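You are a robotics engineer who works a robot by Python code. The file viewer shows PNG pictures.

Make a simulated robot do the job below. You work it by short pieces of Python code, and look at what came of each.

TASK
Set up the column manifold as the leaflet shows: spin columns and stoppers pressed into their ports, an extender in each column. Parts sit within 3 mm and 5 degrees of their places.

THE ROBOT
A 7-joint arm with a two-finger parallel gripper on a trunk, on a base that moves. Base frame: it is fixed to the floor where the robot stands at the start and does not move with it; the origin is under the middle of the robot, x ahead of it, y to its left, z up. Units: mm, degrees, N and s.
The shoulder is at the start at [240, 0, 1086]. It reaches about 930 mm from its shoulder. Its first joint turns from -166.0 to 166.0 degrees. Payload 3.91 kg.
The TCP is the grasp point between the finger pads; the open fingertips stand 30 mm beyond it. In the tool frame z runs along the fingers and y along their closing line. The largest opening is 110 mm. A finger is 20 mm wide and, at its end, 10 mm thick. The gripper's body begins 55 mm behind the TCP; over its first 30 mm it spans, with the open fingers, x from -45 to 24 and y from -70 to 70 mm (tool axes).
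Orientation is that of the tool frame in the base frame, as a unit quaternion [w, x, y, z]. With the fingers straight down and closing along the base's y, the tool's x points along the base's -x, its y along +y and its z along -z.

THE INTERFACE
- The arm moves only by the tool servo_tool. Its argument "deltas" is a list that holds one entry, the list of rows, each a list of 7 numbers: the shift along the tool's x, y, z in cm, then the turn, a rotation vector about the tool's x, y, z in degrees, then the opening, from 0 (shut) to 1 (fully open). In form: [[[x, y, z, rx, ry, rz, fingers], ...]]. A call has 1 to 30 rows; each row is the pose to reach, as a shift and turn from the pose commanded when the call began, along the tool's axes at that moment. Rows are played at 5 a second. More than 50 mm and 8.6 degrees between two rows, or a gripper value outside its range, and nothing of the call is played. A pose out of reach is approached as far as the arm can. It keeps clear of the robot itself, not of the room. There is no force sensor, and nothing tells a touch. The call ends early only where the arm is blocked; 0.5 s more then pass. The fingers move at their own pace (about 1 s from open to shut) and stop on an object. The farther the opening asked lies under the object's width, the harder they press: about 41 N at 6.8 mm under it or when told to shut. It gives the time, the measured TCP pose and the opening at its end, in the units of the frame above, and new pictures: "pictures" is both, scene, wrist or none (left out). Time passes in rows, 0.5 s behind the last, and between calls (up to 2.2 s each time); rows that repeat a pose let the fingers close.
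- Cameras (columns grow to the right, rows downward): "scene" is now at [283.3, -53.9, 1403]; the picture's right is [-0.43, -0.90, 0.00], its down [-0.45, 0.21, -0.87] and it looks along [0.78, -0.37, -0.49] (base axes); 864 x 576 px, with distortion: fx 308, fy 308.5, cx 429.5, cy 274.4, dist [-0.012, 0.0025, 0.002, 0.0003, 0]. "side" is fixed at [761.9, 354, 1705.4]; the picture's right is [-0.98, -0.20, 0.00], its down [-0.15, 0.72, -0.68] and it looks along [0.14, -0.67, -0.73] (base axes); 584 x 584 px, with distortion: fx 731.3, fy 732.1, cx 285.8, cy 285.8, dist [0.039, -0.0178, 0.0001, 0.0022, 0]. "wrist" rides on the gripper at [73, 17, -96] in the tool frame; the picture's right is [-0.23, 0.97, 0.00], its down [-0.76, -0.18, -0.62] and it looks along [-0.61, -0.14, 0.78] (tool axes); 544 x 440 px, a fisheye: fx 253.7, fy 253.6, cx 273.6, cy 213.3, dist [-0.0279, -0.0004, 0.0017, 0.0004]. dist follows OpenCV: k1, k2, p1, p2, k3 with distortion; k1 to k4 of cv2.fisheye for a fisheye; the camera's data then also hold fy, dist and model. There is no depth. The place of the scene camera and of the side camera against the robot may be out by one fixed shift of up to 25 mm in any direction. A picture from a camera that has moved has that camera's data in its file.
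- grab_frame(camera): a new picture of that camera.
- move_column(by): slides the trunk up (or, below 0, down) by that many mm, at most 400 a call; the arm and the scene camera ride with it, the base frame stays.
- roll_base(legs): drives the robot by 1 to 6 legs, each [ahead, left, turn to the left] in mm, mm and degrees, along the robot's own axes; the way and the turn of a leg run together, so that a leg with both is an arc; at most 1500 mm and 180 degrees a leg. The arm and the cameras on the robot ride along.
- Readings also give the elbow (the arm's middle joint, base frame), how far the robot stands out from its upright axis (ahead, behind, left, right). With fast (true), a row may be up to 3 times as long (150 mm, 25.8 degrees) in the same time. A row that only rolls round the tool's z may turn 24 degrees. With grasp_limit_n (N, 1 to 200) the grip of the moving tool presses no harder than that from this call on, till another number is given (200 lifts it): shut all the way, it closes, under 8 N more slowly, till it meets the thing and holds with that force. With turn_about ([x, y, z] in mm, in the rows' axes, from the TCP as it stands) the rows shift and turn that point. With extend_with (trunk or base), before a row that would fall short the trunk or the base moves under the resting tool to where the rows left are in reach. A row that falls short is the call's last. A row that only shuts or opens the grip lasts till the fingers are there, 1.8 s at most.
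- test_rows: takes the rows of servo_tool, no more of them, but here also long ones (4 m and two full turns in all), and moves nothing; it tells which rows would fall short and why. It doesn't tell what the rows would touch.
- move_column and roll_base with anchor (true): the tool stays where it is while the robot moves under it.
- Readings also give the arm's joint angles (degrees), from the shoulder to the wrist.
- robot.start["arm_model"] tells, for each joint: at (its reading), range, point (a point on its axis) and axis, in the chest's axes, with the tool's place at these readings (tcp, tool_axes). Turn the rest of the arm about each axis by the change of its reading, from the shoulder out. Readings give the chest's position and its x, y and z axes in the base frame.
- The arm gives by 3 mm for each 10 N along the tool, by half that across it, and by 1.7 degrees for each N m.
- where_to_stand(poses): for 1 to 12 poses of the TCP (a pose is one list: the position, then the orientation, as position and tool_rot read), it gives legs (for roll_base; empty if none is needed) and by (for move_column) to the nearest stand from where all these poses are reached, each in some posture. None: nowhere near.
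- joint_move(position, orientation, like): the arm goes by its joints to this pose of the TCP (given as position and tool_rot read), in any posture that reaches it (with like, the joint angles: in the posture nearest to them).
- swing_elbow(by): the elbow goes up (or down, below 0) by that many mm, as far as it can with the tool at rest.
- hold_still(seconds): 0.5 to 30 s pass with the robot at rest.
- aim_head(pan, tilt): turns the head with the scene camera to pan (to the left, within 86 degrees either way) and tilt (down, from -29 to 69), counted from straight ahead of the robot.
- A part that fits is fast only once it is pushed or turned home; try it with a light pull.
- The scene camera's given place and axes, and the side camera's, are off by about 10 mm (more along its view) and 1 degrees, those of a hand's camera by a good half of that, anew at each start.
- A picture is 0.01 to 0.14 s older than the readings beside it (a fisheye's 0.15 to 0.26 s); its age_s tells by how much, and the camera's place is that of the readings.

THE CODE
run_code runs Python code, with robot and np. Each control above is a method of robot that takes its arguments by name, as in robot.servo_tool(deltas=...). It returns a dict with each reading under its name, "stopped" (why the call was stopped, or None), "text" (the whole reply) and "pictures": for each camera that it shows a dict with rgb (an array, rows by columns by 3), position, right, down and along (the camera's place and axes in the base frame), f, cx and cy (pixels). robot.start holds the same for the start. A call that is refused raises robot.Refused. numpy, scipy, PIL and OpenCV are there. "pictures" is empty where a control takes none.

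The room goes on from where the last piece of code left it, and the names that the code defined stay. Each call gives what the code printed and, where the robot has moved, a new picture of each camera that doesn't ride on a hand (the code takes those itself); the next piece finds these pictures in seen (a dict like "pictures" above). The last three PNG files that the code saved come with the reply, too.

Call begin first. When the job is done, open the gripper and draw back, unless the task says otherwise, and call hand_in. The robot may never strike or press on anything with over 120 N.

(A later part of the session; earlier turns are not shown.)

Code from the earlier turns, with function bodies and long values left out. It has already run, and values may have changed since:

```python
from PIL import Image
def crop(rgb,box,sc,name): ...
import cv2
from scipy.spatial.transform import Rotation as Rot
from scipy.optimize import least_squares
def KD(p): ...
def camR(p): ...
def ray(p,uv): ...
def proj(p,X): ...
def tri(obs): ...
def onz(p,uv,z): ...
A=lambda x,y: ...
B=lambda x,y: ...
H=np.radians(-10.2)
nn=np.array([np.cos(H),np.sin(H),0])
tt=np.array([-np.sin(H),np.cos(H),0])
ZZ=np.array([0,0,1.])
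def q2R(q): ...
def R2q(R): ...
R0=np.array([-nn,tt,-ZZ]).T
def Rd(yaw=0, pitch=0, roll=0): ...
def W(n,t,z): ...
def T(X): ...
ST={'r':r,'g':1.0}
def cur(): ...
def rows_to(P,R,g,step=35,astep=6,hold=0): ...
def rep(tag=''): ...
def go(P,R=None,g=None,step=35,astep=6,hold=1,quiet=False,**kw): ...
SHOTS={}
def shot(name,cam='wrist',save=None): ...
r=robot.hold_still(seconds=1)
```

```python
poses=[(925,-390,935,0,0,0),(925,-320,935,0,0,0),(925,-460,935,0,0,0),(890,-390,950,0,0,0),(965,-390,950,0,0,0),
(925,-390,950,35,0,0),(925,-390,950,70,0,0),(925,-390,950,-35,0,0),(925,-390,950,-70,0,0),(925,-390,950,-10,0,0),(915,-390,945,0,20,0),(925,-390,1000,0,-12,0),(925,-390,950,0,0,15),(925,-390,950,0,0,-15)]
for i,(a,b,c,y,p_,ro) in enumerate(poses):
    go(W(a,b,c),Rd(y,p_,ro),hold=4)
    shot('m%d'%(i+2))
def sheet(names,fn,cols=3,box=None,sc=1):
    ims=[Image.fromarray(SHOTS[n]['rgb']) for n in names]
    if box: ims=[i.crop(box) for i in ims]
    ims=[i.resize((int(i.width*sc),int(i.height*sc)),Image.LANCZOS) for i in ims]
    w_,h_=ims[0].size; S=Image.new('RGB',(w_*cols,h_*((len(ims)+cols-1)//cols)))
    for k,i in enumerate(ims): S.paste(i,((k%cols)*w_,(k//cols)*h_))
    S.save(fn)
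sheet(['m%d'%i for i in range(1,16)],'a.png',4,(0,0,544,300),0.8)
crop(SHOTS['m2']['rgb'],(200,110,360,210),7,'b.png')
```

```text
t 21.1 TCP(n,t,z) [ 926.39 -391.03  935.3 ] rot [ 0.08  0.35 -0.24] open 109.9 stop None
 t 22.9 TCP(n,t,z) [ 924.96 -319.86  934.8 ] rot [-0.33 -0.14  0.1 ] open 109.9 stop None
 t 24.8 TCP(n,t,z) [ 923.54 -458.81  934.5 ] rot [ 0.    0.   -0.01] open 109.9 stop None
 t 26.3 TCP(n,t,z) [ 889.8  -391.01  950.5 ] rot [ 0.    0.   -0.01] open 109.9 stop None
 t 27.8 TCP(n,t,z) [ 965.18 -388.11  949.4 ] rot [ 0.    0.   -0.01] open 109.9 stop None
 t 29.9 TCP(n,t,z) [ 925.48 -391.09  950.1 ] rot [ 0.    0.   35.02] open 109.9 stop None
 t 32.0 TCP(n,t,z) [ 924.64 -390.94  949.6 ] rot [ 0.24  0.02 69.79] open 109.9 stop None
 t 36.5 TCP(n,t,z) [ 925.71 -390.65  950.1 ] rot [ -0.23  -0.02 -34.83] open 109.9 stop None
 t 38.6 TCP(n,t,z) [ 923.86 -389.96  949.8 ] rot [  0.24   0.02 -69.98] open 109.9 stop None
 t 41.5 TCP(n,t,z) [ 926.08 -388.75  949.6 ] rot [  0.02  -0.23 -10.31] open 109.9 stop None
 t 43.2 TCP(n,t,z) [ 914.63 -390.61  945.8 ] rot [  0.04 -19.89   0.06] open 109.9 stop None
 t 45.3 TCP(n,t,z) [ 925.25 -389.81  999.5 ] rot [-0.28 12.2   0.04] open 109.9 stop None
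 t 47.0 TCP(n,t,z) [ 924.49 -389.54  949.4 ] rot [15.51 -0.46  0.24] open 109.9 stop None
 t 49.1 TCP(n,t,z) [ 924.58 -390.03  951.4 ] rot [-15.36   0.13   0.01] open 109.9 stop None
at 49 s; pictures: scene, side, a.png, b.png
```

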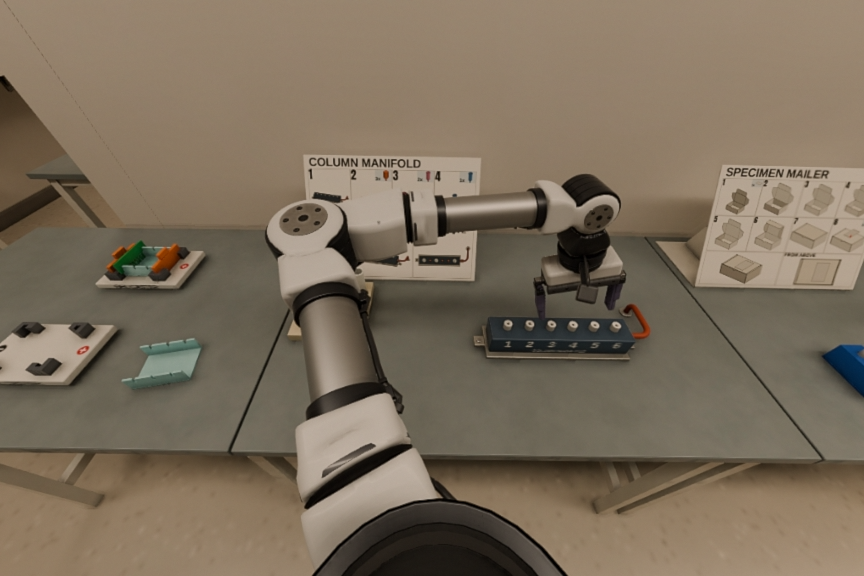

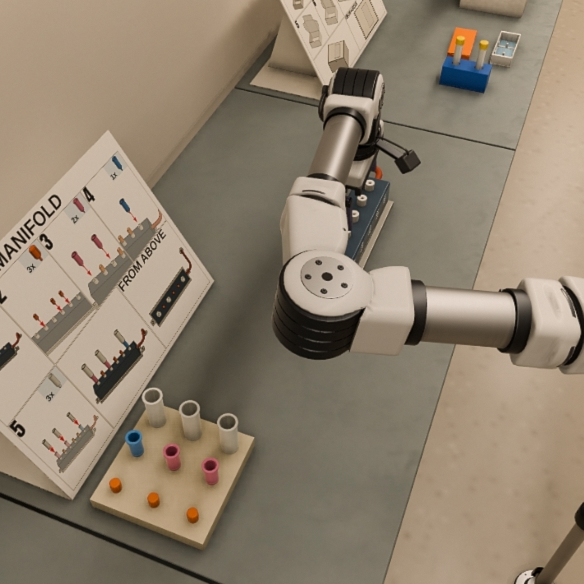

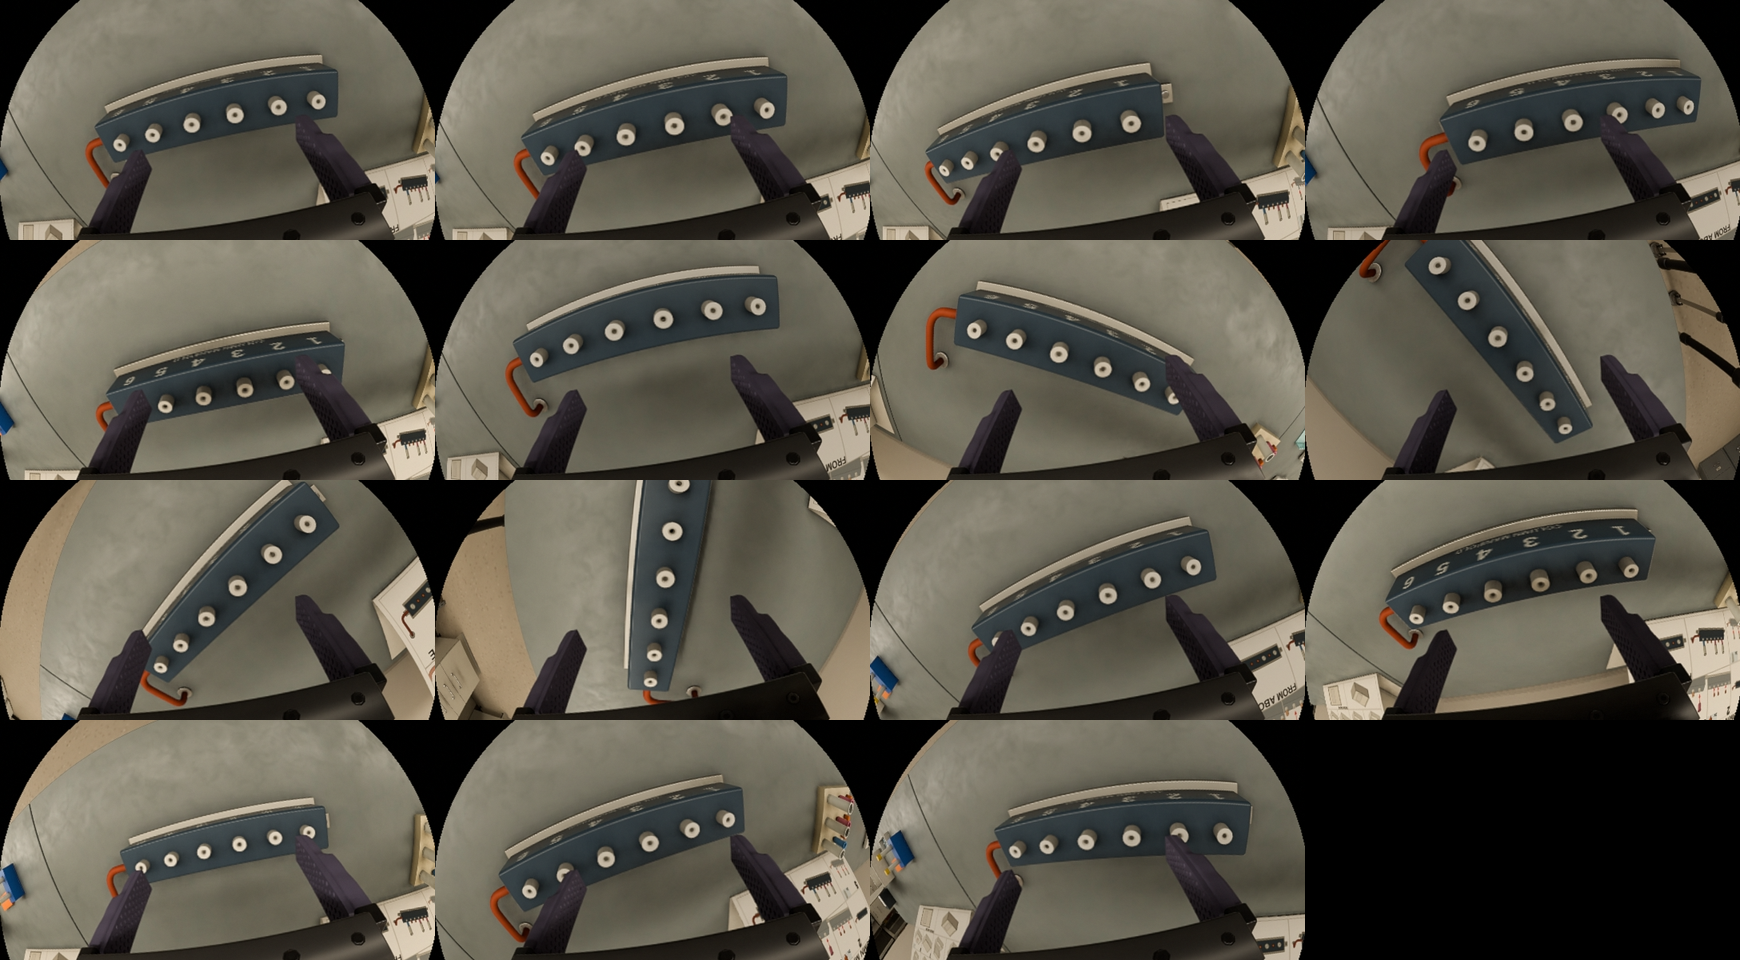

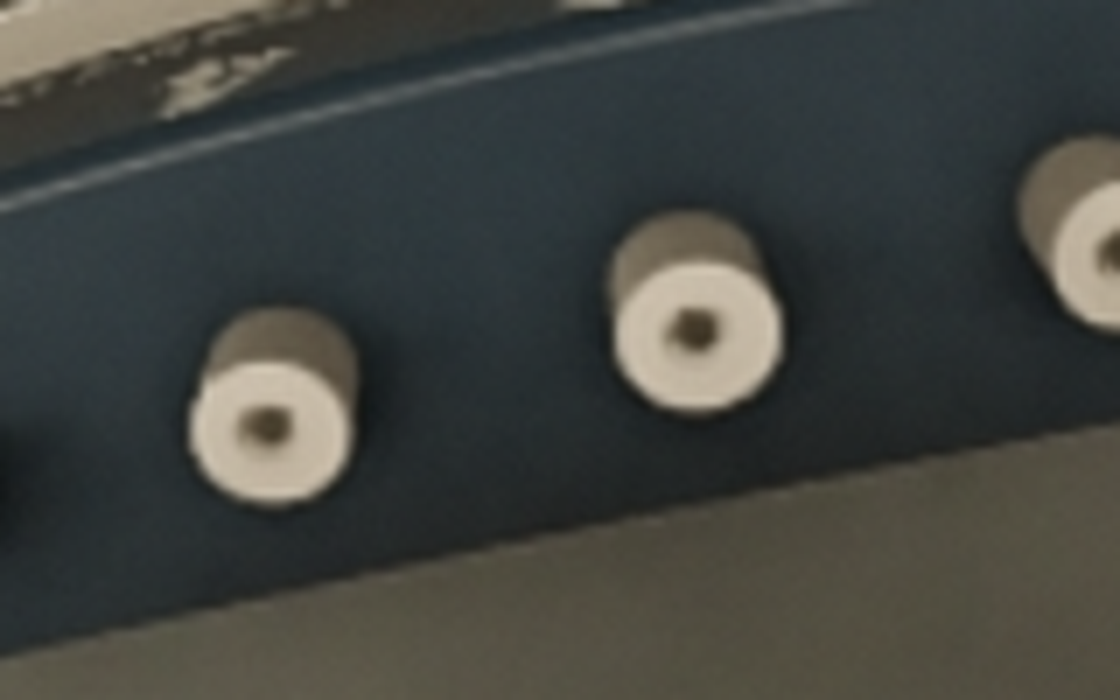

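```python
from scipy import ndimage as ndi
p=SHOTS['m1']
# nominal hand-eye from pictures
cs=[(q['R'].T@(q['position']-q['tcp']),q['R'].T@camR(q)) for q in SHOTS.values()]
print(np.array([c[0] for c in cs]).mean(0),np.array([c[0] for c in cs]).std(0))
C0=np.array([c[0] for c in cs]).mean(0); RC0=Rot.from_matrix(np.array([c[1] for c in cs])).mean().as_matrix()
print(RC0, np.degrees((Rot.from_matrix(np.array([c[1] for c in cs]))*Rot.from_matrix(RC0).inv()).as_rotvec()).std(0))
def discs(p):
    g=p['rgb'].astype(np.float32).mean(2); U=4
    G=cv2.resize(g,None,fx=U,fy=U,interpolation=cv2.INTER_CUBIC)
    m=ndi.binary_fill_holes(G>150); m=ndi.binary_opening(m,iterations=4); L,n=ndi.label(m); out=[]
    for i,sl in enumerate(ndi.find_objects(L)):
        mm=(L[sl]==i+1); a=mm.sum()/U/U
        if not 60<a<900: continue
        c=max(cv2.findContours(mm.astype(np.uint8),cv2.RETR_EXTERNAL,cv2.CHAIN_APPROX_NONE)[0],key=len)
        (x,y),(a1,a2),an=cv2.fitEllipse(c); q=mm.sum()/(np.pi*a1*a2/4)
        pts=c[:,0,:]-[x,y]; ca,sa=np.cos(np.radians(an)),np.sin(np.radians(an))
        rr=np.hypot((pts@[ca,sa])/(a1/2),(pts@[-sa,ca])/(a2/2))
        out.append(((x+sl[1].start+.5)/U-.5,(y+sl[0].start+.5)/U-.5,a1/U,a2/U,rr.std()))
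    return out
ports=np.array([W(925,-281-43.4*i,879) for i in range(6)])
d=discs(SHOTS['m1']); print(np.array(d)); print(proj(SHOTS['m1'],ports))
d=discs(SHOTS['m10']); print(np.array(d)); print(proj(SHOTS['m10'],ports))
```

```text
[ 72.71  16.71 -95.9 ] [0.87 0.96 1.03]
[[-0.23 -0.76 -0.61]
 [ 0.97 -0.18 -0.14]
 [-0.   -0.62  0.78]] [0.07 0.11 0.06]
[[ 27.64 109.71  14.79  30.61   0.23]
 [174.09 118.17   6.97 100.75   0.29]
 [397.96 126.86  15.94  17.62   0.01]
 [ 31.03 127.15   8.62  11.33   0.18]
 [348.19 133.82  17.72  18.91   0.01]
 [293.53 143.8   18.11  20.     0.01]
 [ 19.64 142.88   7.78  11.97   0.1 ]
 [239.25 155.94  17.38  19.26   0.01]
 [  7.04 162.16   7.69  18.21   0.15]
 [190.25 168.82  15.56  17.85   0.01]
 [149.21 181.19  13.13  16.21   0.01]
 [115.44 435.61   3.92  20.7    0.15]]
[[406.81 122.63]
 [356.85 128.61]
 [301.09 137.76]
 [244.86 149.56]
 [193.83 162.54]
 [151.12 175.15]]
[[305.22   6.09  15.3   26.1    0.09]
 [474.63  31.49  10.02  24.17   0.18]
 [296.31  63.78  21.88  23.85   0.01]
 [287.77 123.46  20.32  21.86   0.01]
 [280.12 176.16  17.06  19.75   0.01]
 [273.83 219.06  13.6   17.68   0.01]
 [196.12 242.71  21.99  34.05   0.28]
 [268.93 252.6   10.65  15.78   0.01]
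 [ 18.38 301.38   9.83  18.27   0.26]
 [ 73.01 355.43  10.66  25.67   0.11]
 [116.36 435.63   4.73  22.08   0.16]]
[[294.54  -0.76]
 [285.61  60.96]
 [277.13 122.54]
 [270.   176.65]
 [264.46 220.31]
 [260.28 254.2 ]]
at 49 s; pictures: none, as the robot has not moved
```

```python
for n_,c in zip(SHOTS,cs): print(n_,c[0])
for i in range(3):
    r=robot.grab_frame(camera='wrist'); print({k:v for k,v in r.items() if k not in('pictures','text')}, r['pictures']['wrist']['position'],r['pictures']['wrist']['along'])
print(r['text'])
for i in range(4):
    r=robot.hold_still(seconds=0.5);ST['r']=r;print(r['position'],r['tool_rot'],r['joint angles'],r['chest position'])
    r=robot.grab_frame(camera='wrist');print('   ',r['pictures']['wrist']['position'],np.array(discs(r['pictures']['wrist']))[:,:2].ravel()[:12])
```

```text
leaf1 [ 72.6   18.26 -96.04]
m1 [ 72.    16.33 -96.05]
m2 [ 72.25  17.13 -95.23]
m3 [ 74.54  17.22 -93.99]
m4 [ 71.86  17.03 -96.  ]
m5 [ 73.06  17.52 -95.6 ]
m6 [ 72.4   14.39 -95.9 ]
m7 [ 73.36  17.18 -93.6 ]
m8 [ 72.02  15.69 -96.09]
m9 [ 72.9   16.08 -97.37]
m10 [ 73.56  18.26 -95.66]
m11 [ 73.86  15.86 -96.18]
m12 [ 72.85  16.61 -95.79]
m13 [ 73.32  16.84 -97.08]
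m14 [ 70.98  17.12 -97.79]
m15 [ 71.85  15.89 -95.98]
{'stopped': None, 'taken': ''} [ 777.6 -494.8 1039.9] [ 0.53 -0.44 -0.72]
{'stopped': None, 'taken': ''} [ 777.6 -494.8 1039.9] [ 0.53 -0.44 -0.72]
{'stopped': None, 'taken': ''} [ 777.6 -494.8 1039.9] [ 0.53 -0.44 -0.72]
taken
[840.9, -547.6, 951.4] [-0.014, 0.088, 0.987, -0.131] [-29.5, 96.5, 85.0, 112.3, 80.0, 77.1, 97.0] [390.2, -200.7, 1087.0]
    [ 777.6 -494.8 1039.9] [388.23 142.21 443.03 144.66 326.38 147.31 269.32 152.32 220.22 158.33 180.72 164.44]
[840.9, -547.6, 951.4] [-0.014, 0.088, 0.987, -0.131] [-29.5, 96.5, 85.0, 112.3, 80.0, 77.1, 97.0] [390.2, -200.7, 1087.0]
    [ 777.6 -494.8 1039.9] [117.03  73.29 388.18 142.21 443.03 144.67 326.38 147.3  269.31 152.31 220.22 158.34]
[840.9, -547.6, 951.4] [-0.014, 0.088, 0.987, -0.131] [-29.5, 96.5, 85.0, 112.3, 80.0, 77.1, 97.0] [390.2, -200.7, 1087.0]
    [ 777.6 -494.8 1039.9] [388.28 142.23 443.03 144.72 326.41 147.38 269.35 152.38 220.23 158.37 180.71 164.53]
[840.9, -547.6, 951.4] [-0.014, 0.088, 0.987, -0.131] [-29.5, 96.5, 85.0, 112.3, 80.0, 77.1, 97.0] [390.2, -200.7, 1087.0]
    [ 777.6 -494.8 1039.9] [ 79.16  81.38  69.07 110.82 388.26 142.35 443.06 144.73 326.42 147.4  269.35 152.36]
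at 51 s; pictures: scene, side
```

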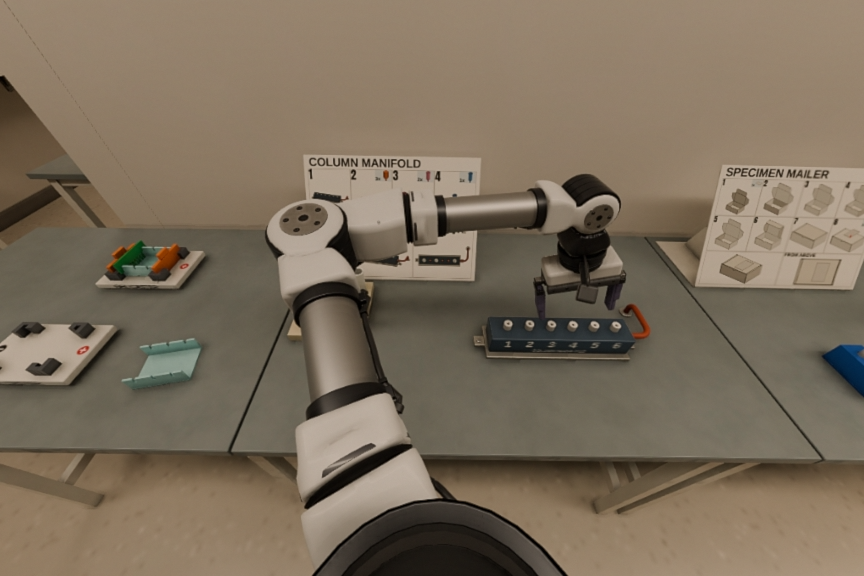

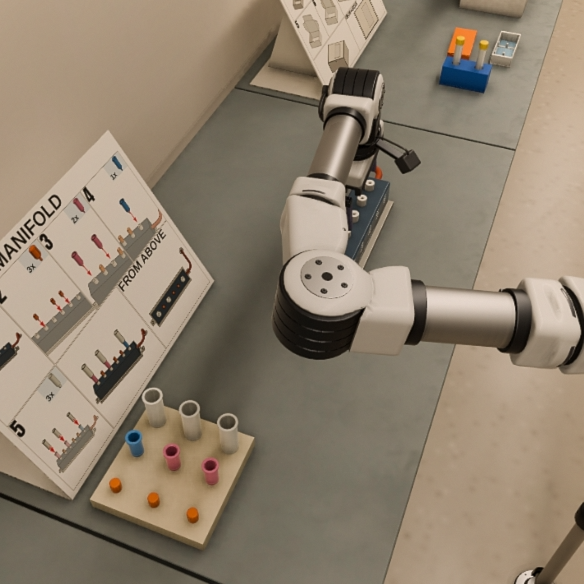

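```python
def meas_pose(p):
    # average of TCP reading and camera reading -> tool pose
    R2=camR(p)@RC0.T; u,_,vt=np.linalg.svd(R2); R2=u@vt
    Rm=Rot.from_matrix([p['R'],R2]).mean().as_matrix()
    return (p['tcp']+p['position']-R2@C0)/2,Rm
C0=np.array([73,17,-96.])
WK={k:SHOTS['m1'][k] for k in('f','fy','cx','cy','dist','model')}
def mkcam(P,R,C,RC):
    M=R@RC; return dict(WK,position=P+R@C,right=M[:,0],down=M[:,1],along=M[:,2])
names=['m%d'%i for i in range(1,16)]
OBS=[]
for n_ in names:
    d=np.array([x for x in discs(SHOTS[n_]) if x[4]<0.022]); pr=proj(SHOTS[n_],ports)
    for x in d:
        e=np.linalg.norm(pr-x[:2],axis=1); k=e.argmin()
        if e[k]<20: OBS.append((names.index(n_),k,x[0],x[1]))
print(len(OBS))
MP=[meas_pose(SHOTS[n_]) for n_ in names]
ang=np.linspace(0,2*np.pi,16,endpoint=False); CIR=np.c_[np.cos(ang),np.sin(ang),0*ang]
def unpack(x):
    C=C0+x[:3]; RC=RC0@Rot.from_rotvec(np.radians(x[3:6])).as_matrix()
    n0,t0,z0,a,pit=x[6:11]
    pts=np.array([W(n0+(i-2.5)*pit*np.sin(np.radians(a)),t0-(i-2.5)*pit*np.cos(np.radians(a)),z0) for i in range(6)])
    return C,RC,pts
def res(x):
    C,RC,pts=unpack(x); e=x[11:].reshape(-1,6); out=[]
    cams=[mkcam(P+e[i,:3],Rot.from_rotvec(np.radians(e[i,3:])).as_matrix()@R,C,RC) for i,(P,R) in enumerate(MP)]
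    for i,k,u,v in OBS:
        q=proj(cams[i],pts[k]+7.3*CIR); out+=list(((q.max(0)+q.min(0))/2-[u,v])/0.2)
    return np.r_[out,(e[:,:3]/0.5).ravel(),(e[:,3:]/0.1).ravel(),x[:3]/6,x[3:6]/0.7]
x0=np.r_[np.zeros(6),925,-390,879,0,43.4,np.zeros(6*len(names))]
sol=least_squares(res,x0,loss='soft_l1',f_scale=2)
x=sol.x; cov=np.linalg.inv(sol.jac.T@sol.jac); print(x[:11]);print(np.sqrt(np.diag(cov))[:11])
rr=res(x); print('px rms',rr[:2*len(OBS)].std()*.2); print(x[11:].reshape(-1,6))
C1,RC1,ports=unpack(x); print(T(ports))
```

```text
71
[  -2.3     0.45    2.39   -0.03   -0.02    0.57  933.84 -394.57  870.57   -0.07   44.18]
[0.6  0.46 1.2  0.11 0.15 0.19 0.31 0.31 1.1  0.23 0.24]
px rms 0.04794159347611067
[[ 0.37  0.29 -0.01  0.04 -0.03 -0.02]
 [ 0.03  0.8  -0.91  0.06 -0.   -0.04]
 [ 0.02 -0.74  0.26 -0.01 -0.   -0.05]
 [ 0.15 -0.87 -0.36 -0.07  0.    0.02]
 [ 0.69  0.02 -0.39 -0.   -0.02  0.02]
 [-0.09 -0.14 -0.23 -0.01  0.   -0.03]
 [ 0.03 -0.5   0.87 -0.03 -0.   -0.02]
 [-0.42  0.16  0.18 -0.01  0.02  0.08]
 [-0.    0.8  -0.46  0.02  0.    0.06]
 [-0.3  -0.07  0.74 -0.03  0.02 -0.04]
 [ 0.03 -0.24  0.57 -0.03 -0.    0.04]
 [ 0.21  0.31 -0.08  0.01 -0.01  0.02]
 [-0.37  0.16  0.19  0.02  0.03 -0.02]
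 [-0.43 -0.17 -0.15 -0.    0.02 -0.03]
 [ 0.13  0.15 -0.09  0.02 -0.01 -0.  ]]
[[ 933.97 -284.12  870.57]
 [ 933.92 -328.3   870.57]
 [ 933.86 -372.48  870.57]
 [ 933.81 -416.66  870.57]
 [ 933.75 -460.84  870.57]
 [ 933.7  -505.02  870.57]]
at 51 s; pictures: none, as the robot has not moved
```

```python
CMD={'P':W(925,-390,950),'R':Rd(0,0,-15)}
CMD['P'],CMD['R']=meas_pose(SHOTS['m15']); CMD['P']=CMD['P']+x[11:].reshape(-1,6)[14,:3]
LOG=[]
def rows_to(P,R,g,step=35,astep=6,hold=0):
    p0,Rc=CMD['P'],CMD['R']; d=Rc.T@(np.array(P)-p0); rv=np.degrees(Rot.from_matrix(Rc.T@R).as_rotvec())
    N=int(max(1,np.ceil(np.linalg.norm(d)/step),np.ceil(np.linalg.norm(rv)/astep)))
    rows=[[*map(float,d*(i/N)/10),*map(float,rv*(i/N)),float(g)] for i in range(1,N+1)]
    return rows+[rows[-1]]*hold
def rv3(R): return np.degrees(Rot.from_matrix(R).as_rotvec())@np.array([nn,tt,ZZ]).T
def rep(tag=''):
    r=ST['r'];p,R=cur()
    print(tag,'t',r['clock'],'cmd',T(CMD['P']),'err',T(p-CMD['P']),'rot err',rv3(R@CMD['R'].T),'open',r['opening'],'stop',r['stopped'])
def go(P=None,R=None,g=None,step=35,astep=6,hold=1,quiet=False,**kw):
    if P is None: P=CMD['P']
    if R is None: R=CMD['R']
    if g is None: g=ST['g']
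    rows=rows_to(P,R,g,step,astep,hold)
    assert len(rows)<=30,len(rows)
    r=robot.servo_tool(deltas=[rows],**kw); ST['r']=r; ST['g']=g
    CMD['P']=np.array(P,float);CMD['R']=R
    p,Rm=cur(); LOG.append((CMD['P'],R,p,Rm,r['joint angles']))
    if not quiet or r['stopped']: rep()
    if r['stopped']: print(r['text']); raise RuntimeError('stopped')
    return r
def shot(name,cam='wrist',save=None):
    r=robot.grab_frame(camera=cam); p=r['pictures'][cam]
    p=dict(p); p['tcp'],p['R']=cur(); p['open']=ST['r']['opening']; p['cP'],p['cR']=CMD['P'].copy(),CMD['R'].copy(); SHOTS[name]=p
    if save: crop(p['rgb'],(0,0,p['rgb'].shape[1],p['rgb'].shape[0]),2,save)
    return p
go(W(933,-390,990),Rd())
go(W(960,90,990),Rd(),hold=3); shot('r0')
poses=[(1000,90,950,0,0,0),(960,90,950,0,0,0),(1040,90,950,0,0,0),(1000,140,950,0,0,0),(1000,40,950,0,0,0),(1000,90,955,-40,0,0),(1000,90,955,25,0,0),(990,90,955,0,20,0),(950,90,960,0,0,0)]
for i,(a,b,c,y,p_,ro) in enumerate(poses):
    go(W(a,b,c),Rd(y,p_,ro),hold=4)
    shot('r%d'%(i+1))
sheet(['r%d'%i for i in range(10)],'a.png',4,(0,0,544,300),0.8)
crop(SHOTS['r1']['rgb'],(120,20,440,280),4,'b.png')
print(ST['r']['text'])
```

```text
t 52.2 cmd [ 933. -390.  990.] err [-0.05  2.59  1.2 ] rot err [-0.13  0.22  0.1 ] open 109.9 stop None
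 t 55.7 cmd [960.  90. 990.] err [ 1.18 -1.29  0.9 ] rot err [-0.02  0.23  0.1 ] open 109.9 stop None
 t 57.0 cmd [1000.   90.  950.] err [ 0.96 -0.43  1.  ] rot err [-0.02  0.23  0.1 ] open 109.9 stop None
 t 58.3 cmd [960.  90. 950.] err [-0.22 -0.83  0.8 ] rot err [-0.02  0.23  0.1 ] open 109.9 stop None
 t 59.8 cmd [1040.   90.  950.] err [ 0.3   0.04 -0.1 ] rot err [-0.02  0.23  0.1 ] open 109.9 stop None
 t 61.1 cmd [1000.  140.  950.] err [ 0.27 -0.87 -1.1 ] rot err [-0.01  0.11  0.1 ] open 109.9 stop None
 t 62.6 cmd [1000.   40.  950.] err [ 0.66 -1.29  0.6 ] rot err [-0.01  0.11  0.1 ] open 109.9 stop None
 t 64.1 cmd [1000.   90.  955.] err [  0.49 -23.78  -1.4 ] rot err [ 0.19 -0.17 19.82] open 109.9 stop None
 t 67.1 cmd [1000.   90.  955.] err [  0.42 -24.    -2.2 ] rot err [ 0.15  0.29 19.86] open 109.9 stop None
 t 69.2 cmd [990.  90. 955.] err [  1.43 -27.65  -3.1 ] rot err [ 0.17  0.01 19.79] open 109.9 stop None
 t 70.9 cmd [950.  90. 960.] err [  3.07 -41.46  -1.3 ] rot err [ 0.45  0.16 19.72] open 109.9 stop None
clock: 70.9
position: [946.6, -121.0, 958.7]
tool_rot: [-0.001, -0.083, 0.997, 0.004]
opening: 109.9
joint angles: [-76.6, 94.2, 80.8, 108.8, 83.2, 97.6, 127.4]
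elbow: [664.0, 95.6, 1114.5]
joints allow a turn about the tool's z of: [40.0, -300.0]
trunk travel left (down, up): [-596.0, 86.0]
robot x, y, heading: [252.8, -176.1, -9.8]
stands out: [725.0, 340.0, 407.0, 340.0]
chest position: [390.5, -201.4, 1081.5]
chest axes: [[0.9844, -0.1759, 0.0], [0.1759, 0.9844, 0.0], [0.0, 0.0, 1.0]]
head pan, tilt: [0.1, 45.0]
at 71 s; pictures: scene, side, a.png, b.png
```

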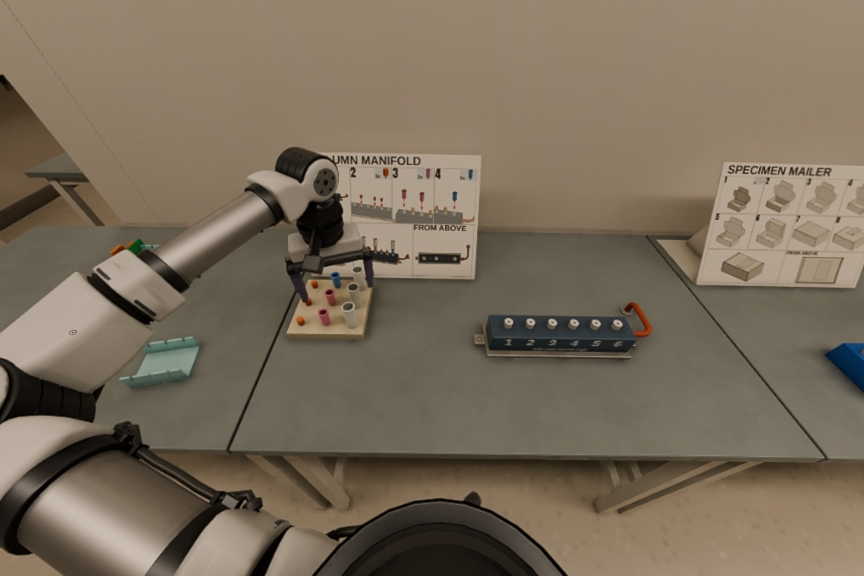

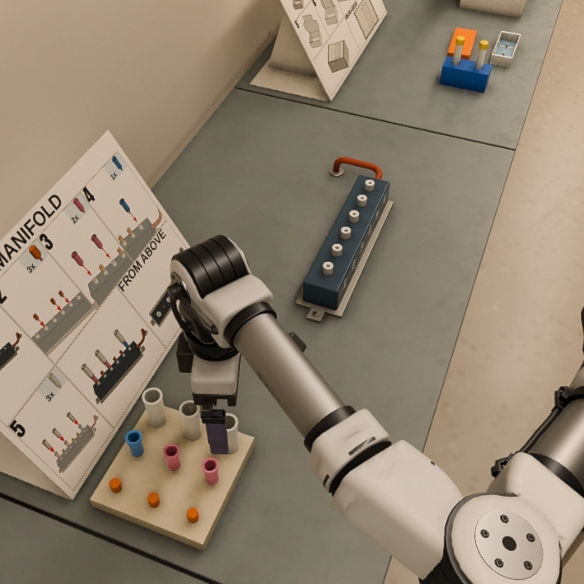

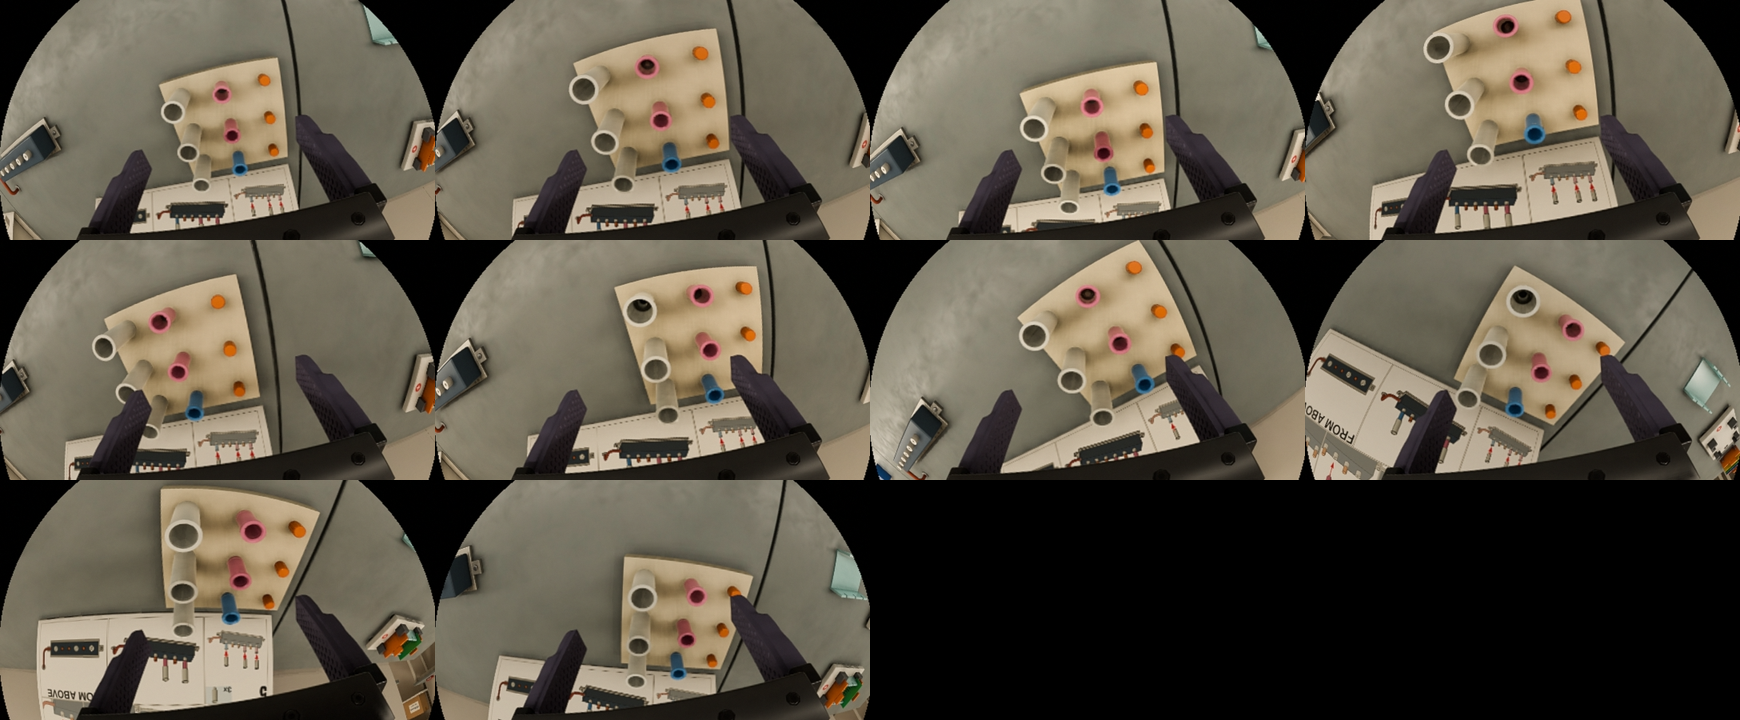

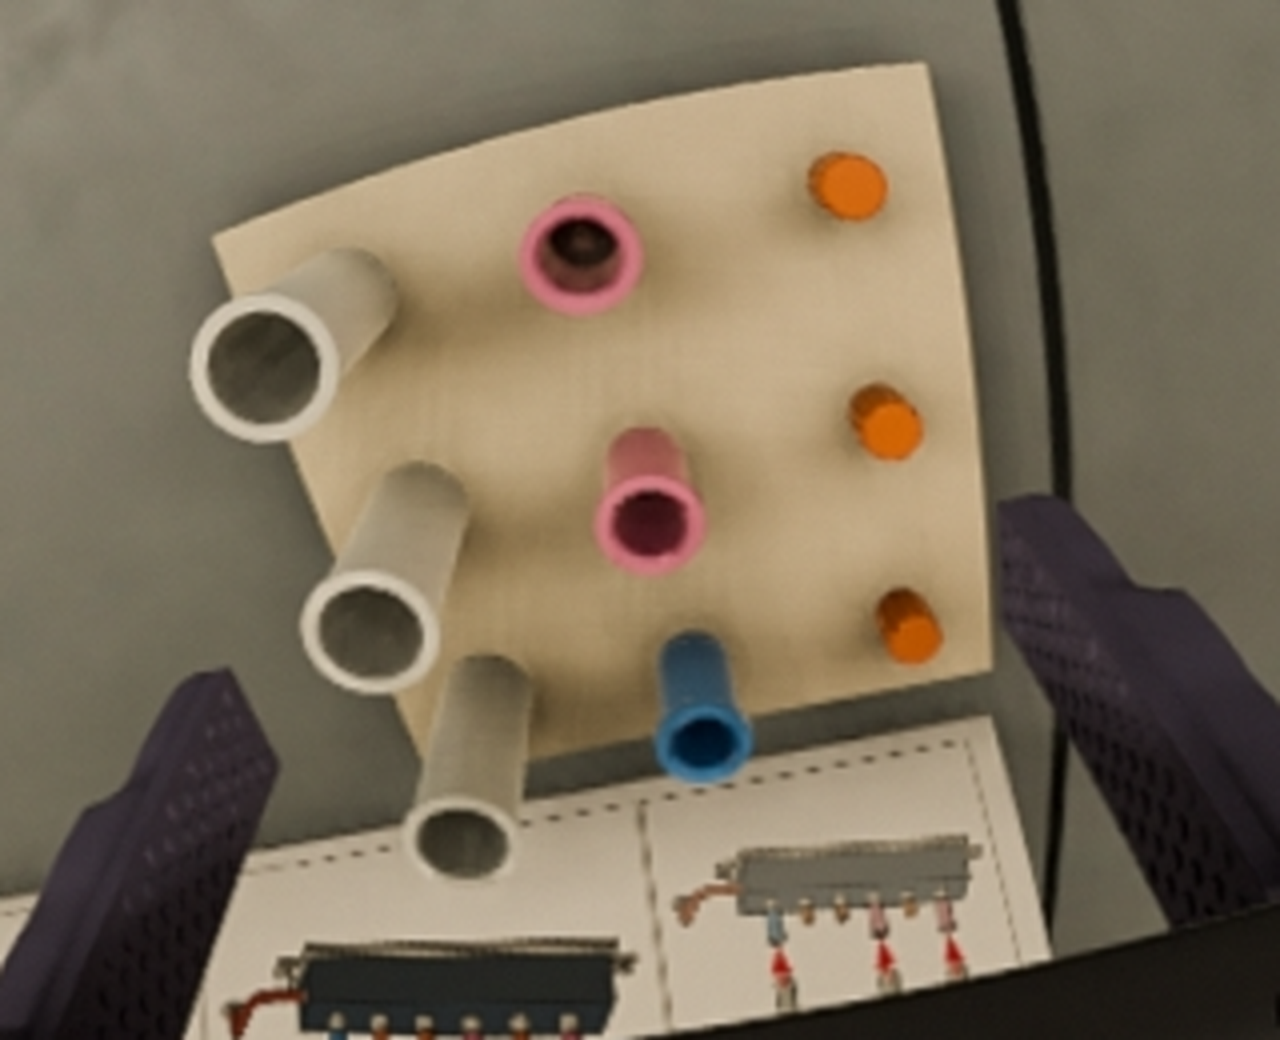

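```python
def resync():
    p=shot('tmp'); CMD['P'],CMD['R']=meas_pose(p); LOG.clear(); print('resync',T(CMD['P']),rv3(CMD['R']@R0.T))
_go=go
def go(*a,tol=4,**k):
    r=_go(*a,**k); p,Rm=cur()
    if np.linalg.norm(p-CMD['P'])>tol or np.linalg.norm(rv3(Rm@CMD['R'].T))>2:
        rep('OFF'); print(r['text']); raise RuntimeError('off target')
    return r
resync()
def wcam(p): 
    P,R=meas_pose(p); return mkcam(P,R,C1,RC1)
def edges(p,cam,c,r,span=2.0,N=48,pol=0,R=None):
    # edge points of a horizontal circle, by strongest colour gradient along radial lines
    img=p['rgb'].astype(np.float32); a=np.linspace(0,2*np.pi,N,endpoint=False); U=np.c_[np.cos(a),np.sin(a),0*a]
    if R is not None: U=U@R.T
    s_=np.arange(-span,span+.01,0.1); X=c+U[:,None,:]*(r+s_)[None,:,None]
    uv=proj(cam,X.reshape(-1,3)).reshape(N,-1,2).astype(np.float32)
    v=np.stack([ndi.map_coordinates(img[...,k],[uv[...,1],uv[...,0]],order=3,mode='nearest') for k in range(3)],-1)
    gr=ndi.gaussian_filter1d(v,2,axis=1,order=1)
    g=np.linalg.norm(gr,axis=2)
    if pol: g=g*(np.sign(gr.sum(2))==pol)
    k=g.argmax(1); ok=(k>1)&(k<len(s_)-2)&(g.max(1)>1.0)&(uv[np.arange(N),k,1]>2)
    return uv[np.arange(N),k][ok],g.max(1)[ok]
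def onplane(cam,uv,z):
    K,D=KD(cam); a=np.array(uv,float).reshape(-1,1,2)
    n=(cv2.fisheye.undistortPoints(a,K,D) if cam['model']=='fisheye' else cv2.undistortPoints(a,K,D)).reshape(-1,2)
    d=np.c_[n,np.ones(len(n))]@camR(cam).T; o=np.array(cam['position']); return o+d*((z-o[2])/d[:,2])[:,None]
def fitcirc(X):
    c=X[:,:2].mean(0); r=np.linalg.norm(X[:,:2]-c,axis=1).mean()
    s_=least_squares(lambda q:np.linalg.norm(X[:,:2]-q[:2],axis=1)-q[2],[*c,r],loss='cauchy',f_scale=0.15)
    return s_.x,np.median(np.abs(s_.fun))
def circ(p,cam,c,r,pol=0,spans=(2.5,1.2,0.8)):
    c=np.array(c,float); rr=r
    for sp in spans:
        uv,g=edges(p,cam,c,r,sp,pol=pol)
        if len(uv)<12: return None
        q,e=fitcirc(onplane(cam,uv,c[2])); c[:2]=q[:2]; rr=q[2]
    return c,rr,e,len(uv)
Bq=lambda x,y:(120+x/4-.4,20+y/4-.4)
c1=wcam(SHOTS['r1']); c2=wcam(SHOTS['r2'])
Sq=lambda x,y,i:((x-435*(i%4))/0.8,(y-240*(i//4))/0.8)
pk={'s0':(Bq(853,188),[(1142,89,2),(1563,17,3),(217,302,4),(745,289,5),(297,530,8)]),
's1':(Bq(891,430),[(1147,133,2),(1574,67,3),(230,350,4),(749,336,5),(283,571,8)]),
's2':(Bq(913,635),[(1150,168,2),(1581,115,3),(239,391,4),(269,604,8)]),
'c0':(Bq(581,257),[(1092,106,2),(1506,26,3),(160,322,4),(702,295,5),(254,530,8)]),
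'c1':(Bq(650,524),[(1103,153,2),(1521,83,3),(178,373,4),(710,350,5),(240,581,8)]),
'c2':(Bq(704,741),[(1112,188,2),(1534,134,3),(194,413,4),(715,395,5),(231,617,8)]),
'e0':(Bq(265,367),[(1034,127,2),(1438,48,3),(104,348,4),(641,311,5),(185,535,8)]),
'e1':(Bq(371,631),[(1053,173,2),(1458,105,3),(126,394,4),(657,369,5),(183,592,8)]),
'e2':(Bq(461,840),[(1069,207,2),(1480,155,3),(668,414,5),(183,630,8)])}
PART={}
for k,(a,bs) in pk.items():
    X,e=tri([(c1,a)]+[(wcam(SHOTS['r%d'%i]),Sq(x_,y_,i)) for x_,y_,i in bs]); PART[k]=X; print(k,T(X),e)
for uv in [Bq(213,237),Bq(925,62),Bq(991,668)]: print(T(onz(c1,uv,828)))
```

```text
resync [953.82  48.96 958.47] [ 0.41  0.13 19.73]
s0 [957.11 149.93 833.77] [1.2, 0.6, 0.2, 1.0, 0.8, 0.7]
s1 [1012.28  150.27  834.64] [0.7, 0.6, 0.3, 0.6, 1.5, 1.5]
s2 [1067.31  150.45  834.61] [0.3, 0.2, 1.2, 0.9, 0.8]
c0 [956.62  95.34 860.41] [0.9, 0.6, 0.6, 0.2, 0.5, 1.8]
c1 [1012.28   94.76  860.92] [0.6, 0.8, 0.3, 0.5, 0.4, 0.8]
c2 [1066.97   95.17  860.71] [0.7, 0.8, 0.6, 0.7, 0.5, 1.0]
e0 [956.8   40.29 879.94] [0.5, 1.3, 1.0, 0.4, 0.5, 1.7]
e1 [1010.82   40.4   881.84] [0.9, 0.9, 1.1, 0.6, 0.4, 0.9]
e2 [1066.87   39.99  879.74] [0.4, 0.2, 0.3, 0.6, 0.6]
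[932.42  18.1  828.  ]
[931.77 173.07 828.  ]
[1086.32  173.12  828.  ]
at 71 s; pictures: none, as the robot has not moved
```

```python
rn=['r%d'%i for i in range(10)]
cams={n_:wcam(SHOTS[n_]) for n_ in rn}
# rough radii from r1
for k,(cu,eu) in {'s0':((853,188),(853,220)),'c0':((581,257),(642,257)),'c0in':((581,257),(620,257)),'e0':((265,367),(265,441)),'e0in':((265,367),(265,423))}.items():
    z=PART[k[:2]][2]; print(k,np.linalg.norm(onz(c1,Bq(*cu),z)-onz(c1,Bq(*eu),z)))
# rack corners
cor={'nl':[(Bq(925,62),1),(Sq(1156,63,2),2),(Sq(236,274,4),4),(Sq(756,266,5),5),(Sq(319,512,8),8),(Sq(753,576,9),9),(Sq(277,58,0),0)],
'nr':[(Bq(213,237),1),(Sq(1019,94,2),2),(Sq(615,287,5),5),(Sq(1514,266,7),7),(Sq(161,489,8),8),(Sq(624,557,9),9)]}
for k,v in cor.items():
    X,e=tri([(cams['r%d'%i],uv) for uv,i in v]); print(k,T(X),e)
def draw(p,cam,items,box,sc,fn=None):
    im=np.array(Image.fromarray(p['rgb']).crop(box).resize((int((box[2]-box[0])*sc),int((box[3]-box[1])*sc)),Image.BICUBIC))
    for X,col in items:
        uv=(proj(cam,X)-box[:2]+.5)*sc-.5
        for u,v in uv: cv2.circle(im,(int(round(u)),int(round(v))),1,col,-1)
    if fn: Image.fromarray(im).save(fn)
    return im
def ring(c,r,N=24,R=None):
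    a=np.linspace(0,2*np.pi,N,endpoint=False); U=np.c_[np.cos(a),np.sin(a),0*a]
    return np.array(c)+r*(U if R is None else U@R.T)
rad={'s':6,'c':9,'e':11.5}
its=[]
for k,X in PART.items():
    its+=[(ring(X,rad[k[0]]),(0,255,0))]; its+=[(ring([X[0],X[1],821],{'s':6,'c':7.5,'e':10}[k[0]]),(255,0,0))]
draw(SHOTS['r8'],cams['r8'],its,(180,0,420,210),6,'a.png')
draw(SHOTS['r2'],cams['r2'],its,(170,70,400,280),6,'b.png');
```

```text
s0 7.036758990478177
c0 10.804269144065165
c0in 6.9070364626680085
e0 13.874644198246623
e0in 10.441828899318313
nl [931.69 174.84 820.88] [0.4, 1.2, 0.3, 0.8, 0.3, 1.3, 0.3]
nr [932.05  15.26 821.7 ] [0.5, 1.0, 0.1, 0.5, 1.1, 0.2]
at 71 s; pictures: a.png, b.png
```

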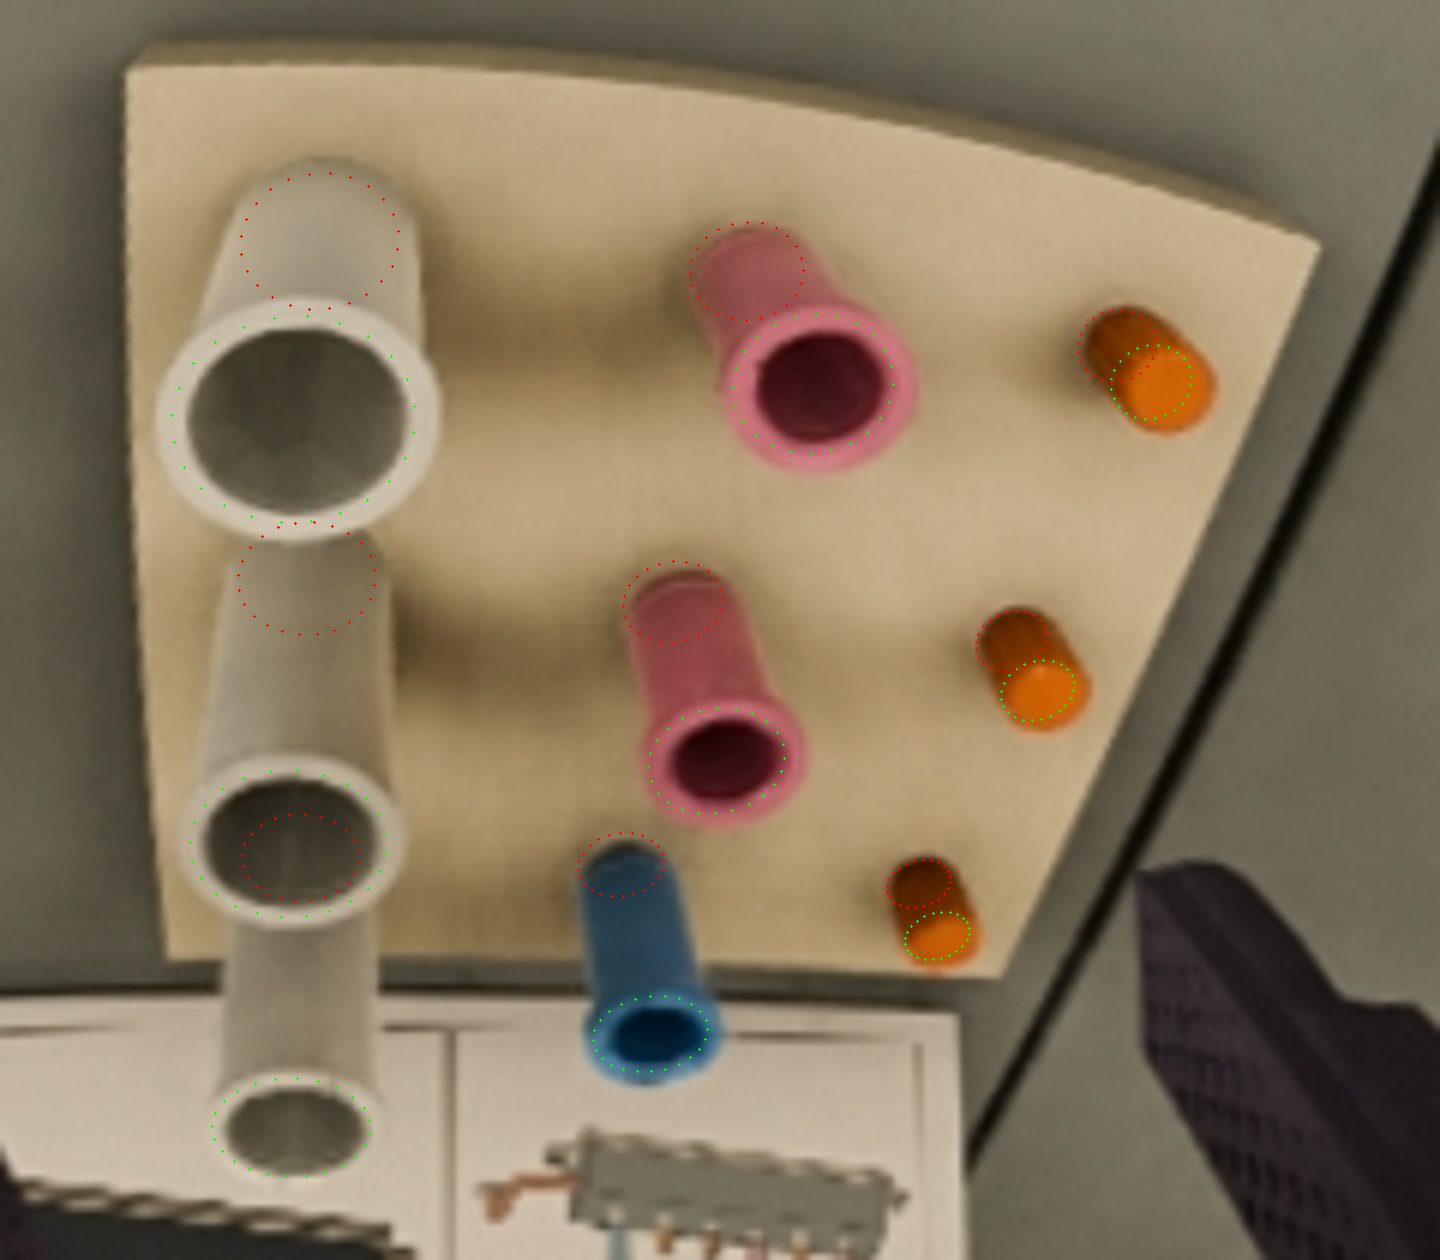

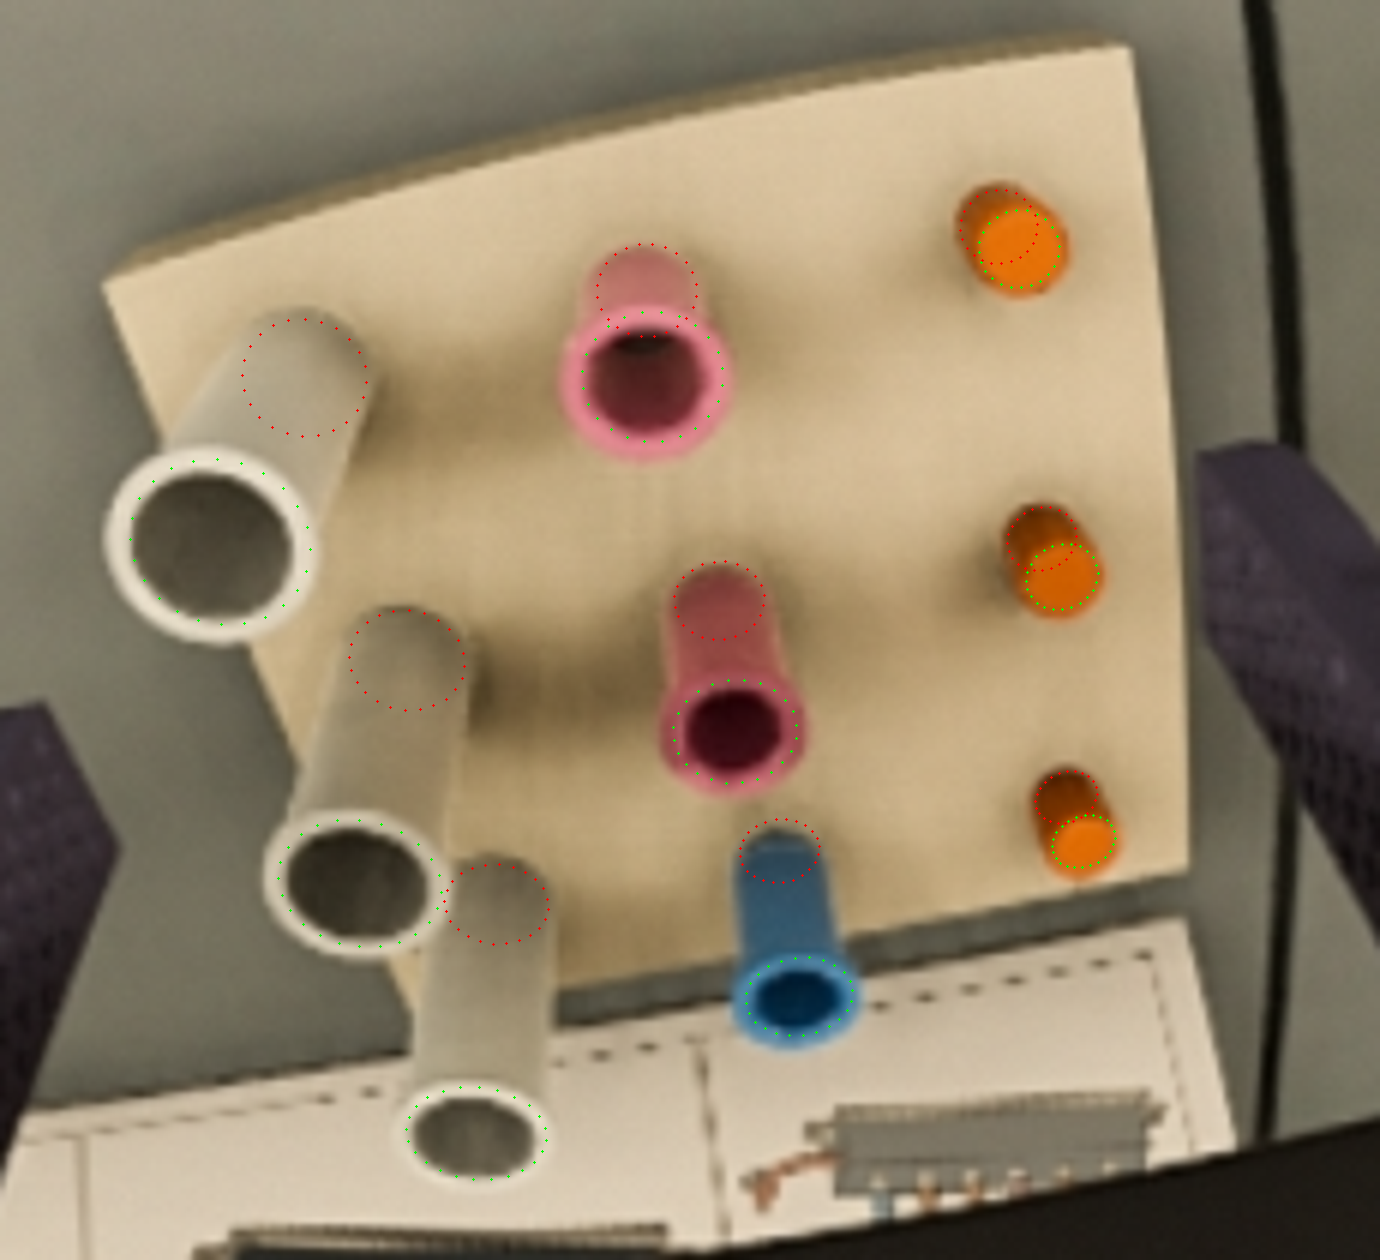

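```python
go(W(957,150,960),Rd(),hold=3)
def fing(P,R,op):
    pts=[]
    for s_ in(-1,1):
        for x_ in np.linspace(-10,10,11): pts.append([x_,s_*op/2,30])
        for z_ in np.linspace(0,30,11): pts+= [[10,s_*op/2,z_],[-10,s_*op/2,z_]]
        for y_ in np.linspace(0,10,6): pts.append([10,s_*(op/2+y_),30])
    return P+np.array(pts)@R.T
tc=mkcam(np.zeros(3),np.eye(3),C1,RC1)
p=shot('f110'); draw(p,tc,[(fing(np.zeros(3),np.eye(3),110),(0,255,0))],(130,120,460,300),4,'a.png')
go(g=26/110,hold=8); p=shot('f26'); draw(p,tc,[(fing(np.zeros(3),np.eye(3),ST['r']['opening']),(0,255,0))],(200,100,360,300),6,'b.png')
go(g=0,hold=6); p=shot('f0'); draw(p,tc,[(fing(np.zeros(3),np.eye(3),ST['r']['opening']),(0,255,0))],(200,100,360,300),6,'c.png');
```

```text
t 72.4 cmd [957. 150. 960.] err [-1.52  0.89 -1.5 ] rot err [-0.45 -0.15 -0.13] open 109.9 stop None
 t 75.2 cmd [957. 150. 960.] err [-1.52  0.89 -1.6 ] rot err [-0.22 -0.13 -0.13] open 26.4 stop None
 t 77.2 cmd [957. 150. 960.] err [-1.52  0.89 -1.6 ] rot err [-0.22 -0.13 -0.13] open 0.0 stop None
at 77 s; pictures: scene, side, a.png, b.png, c.png
```

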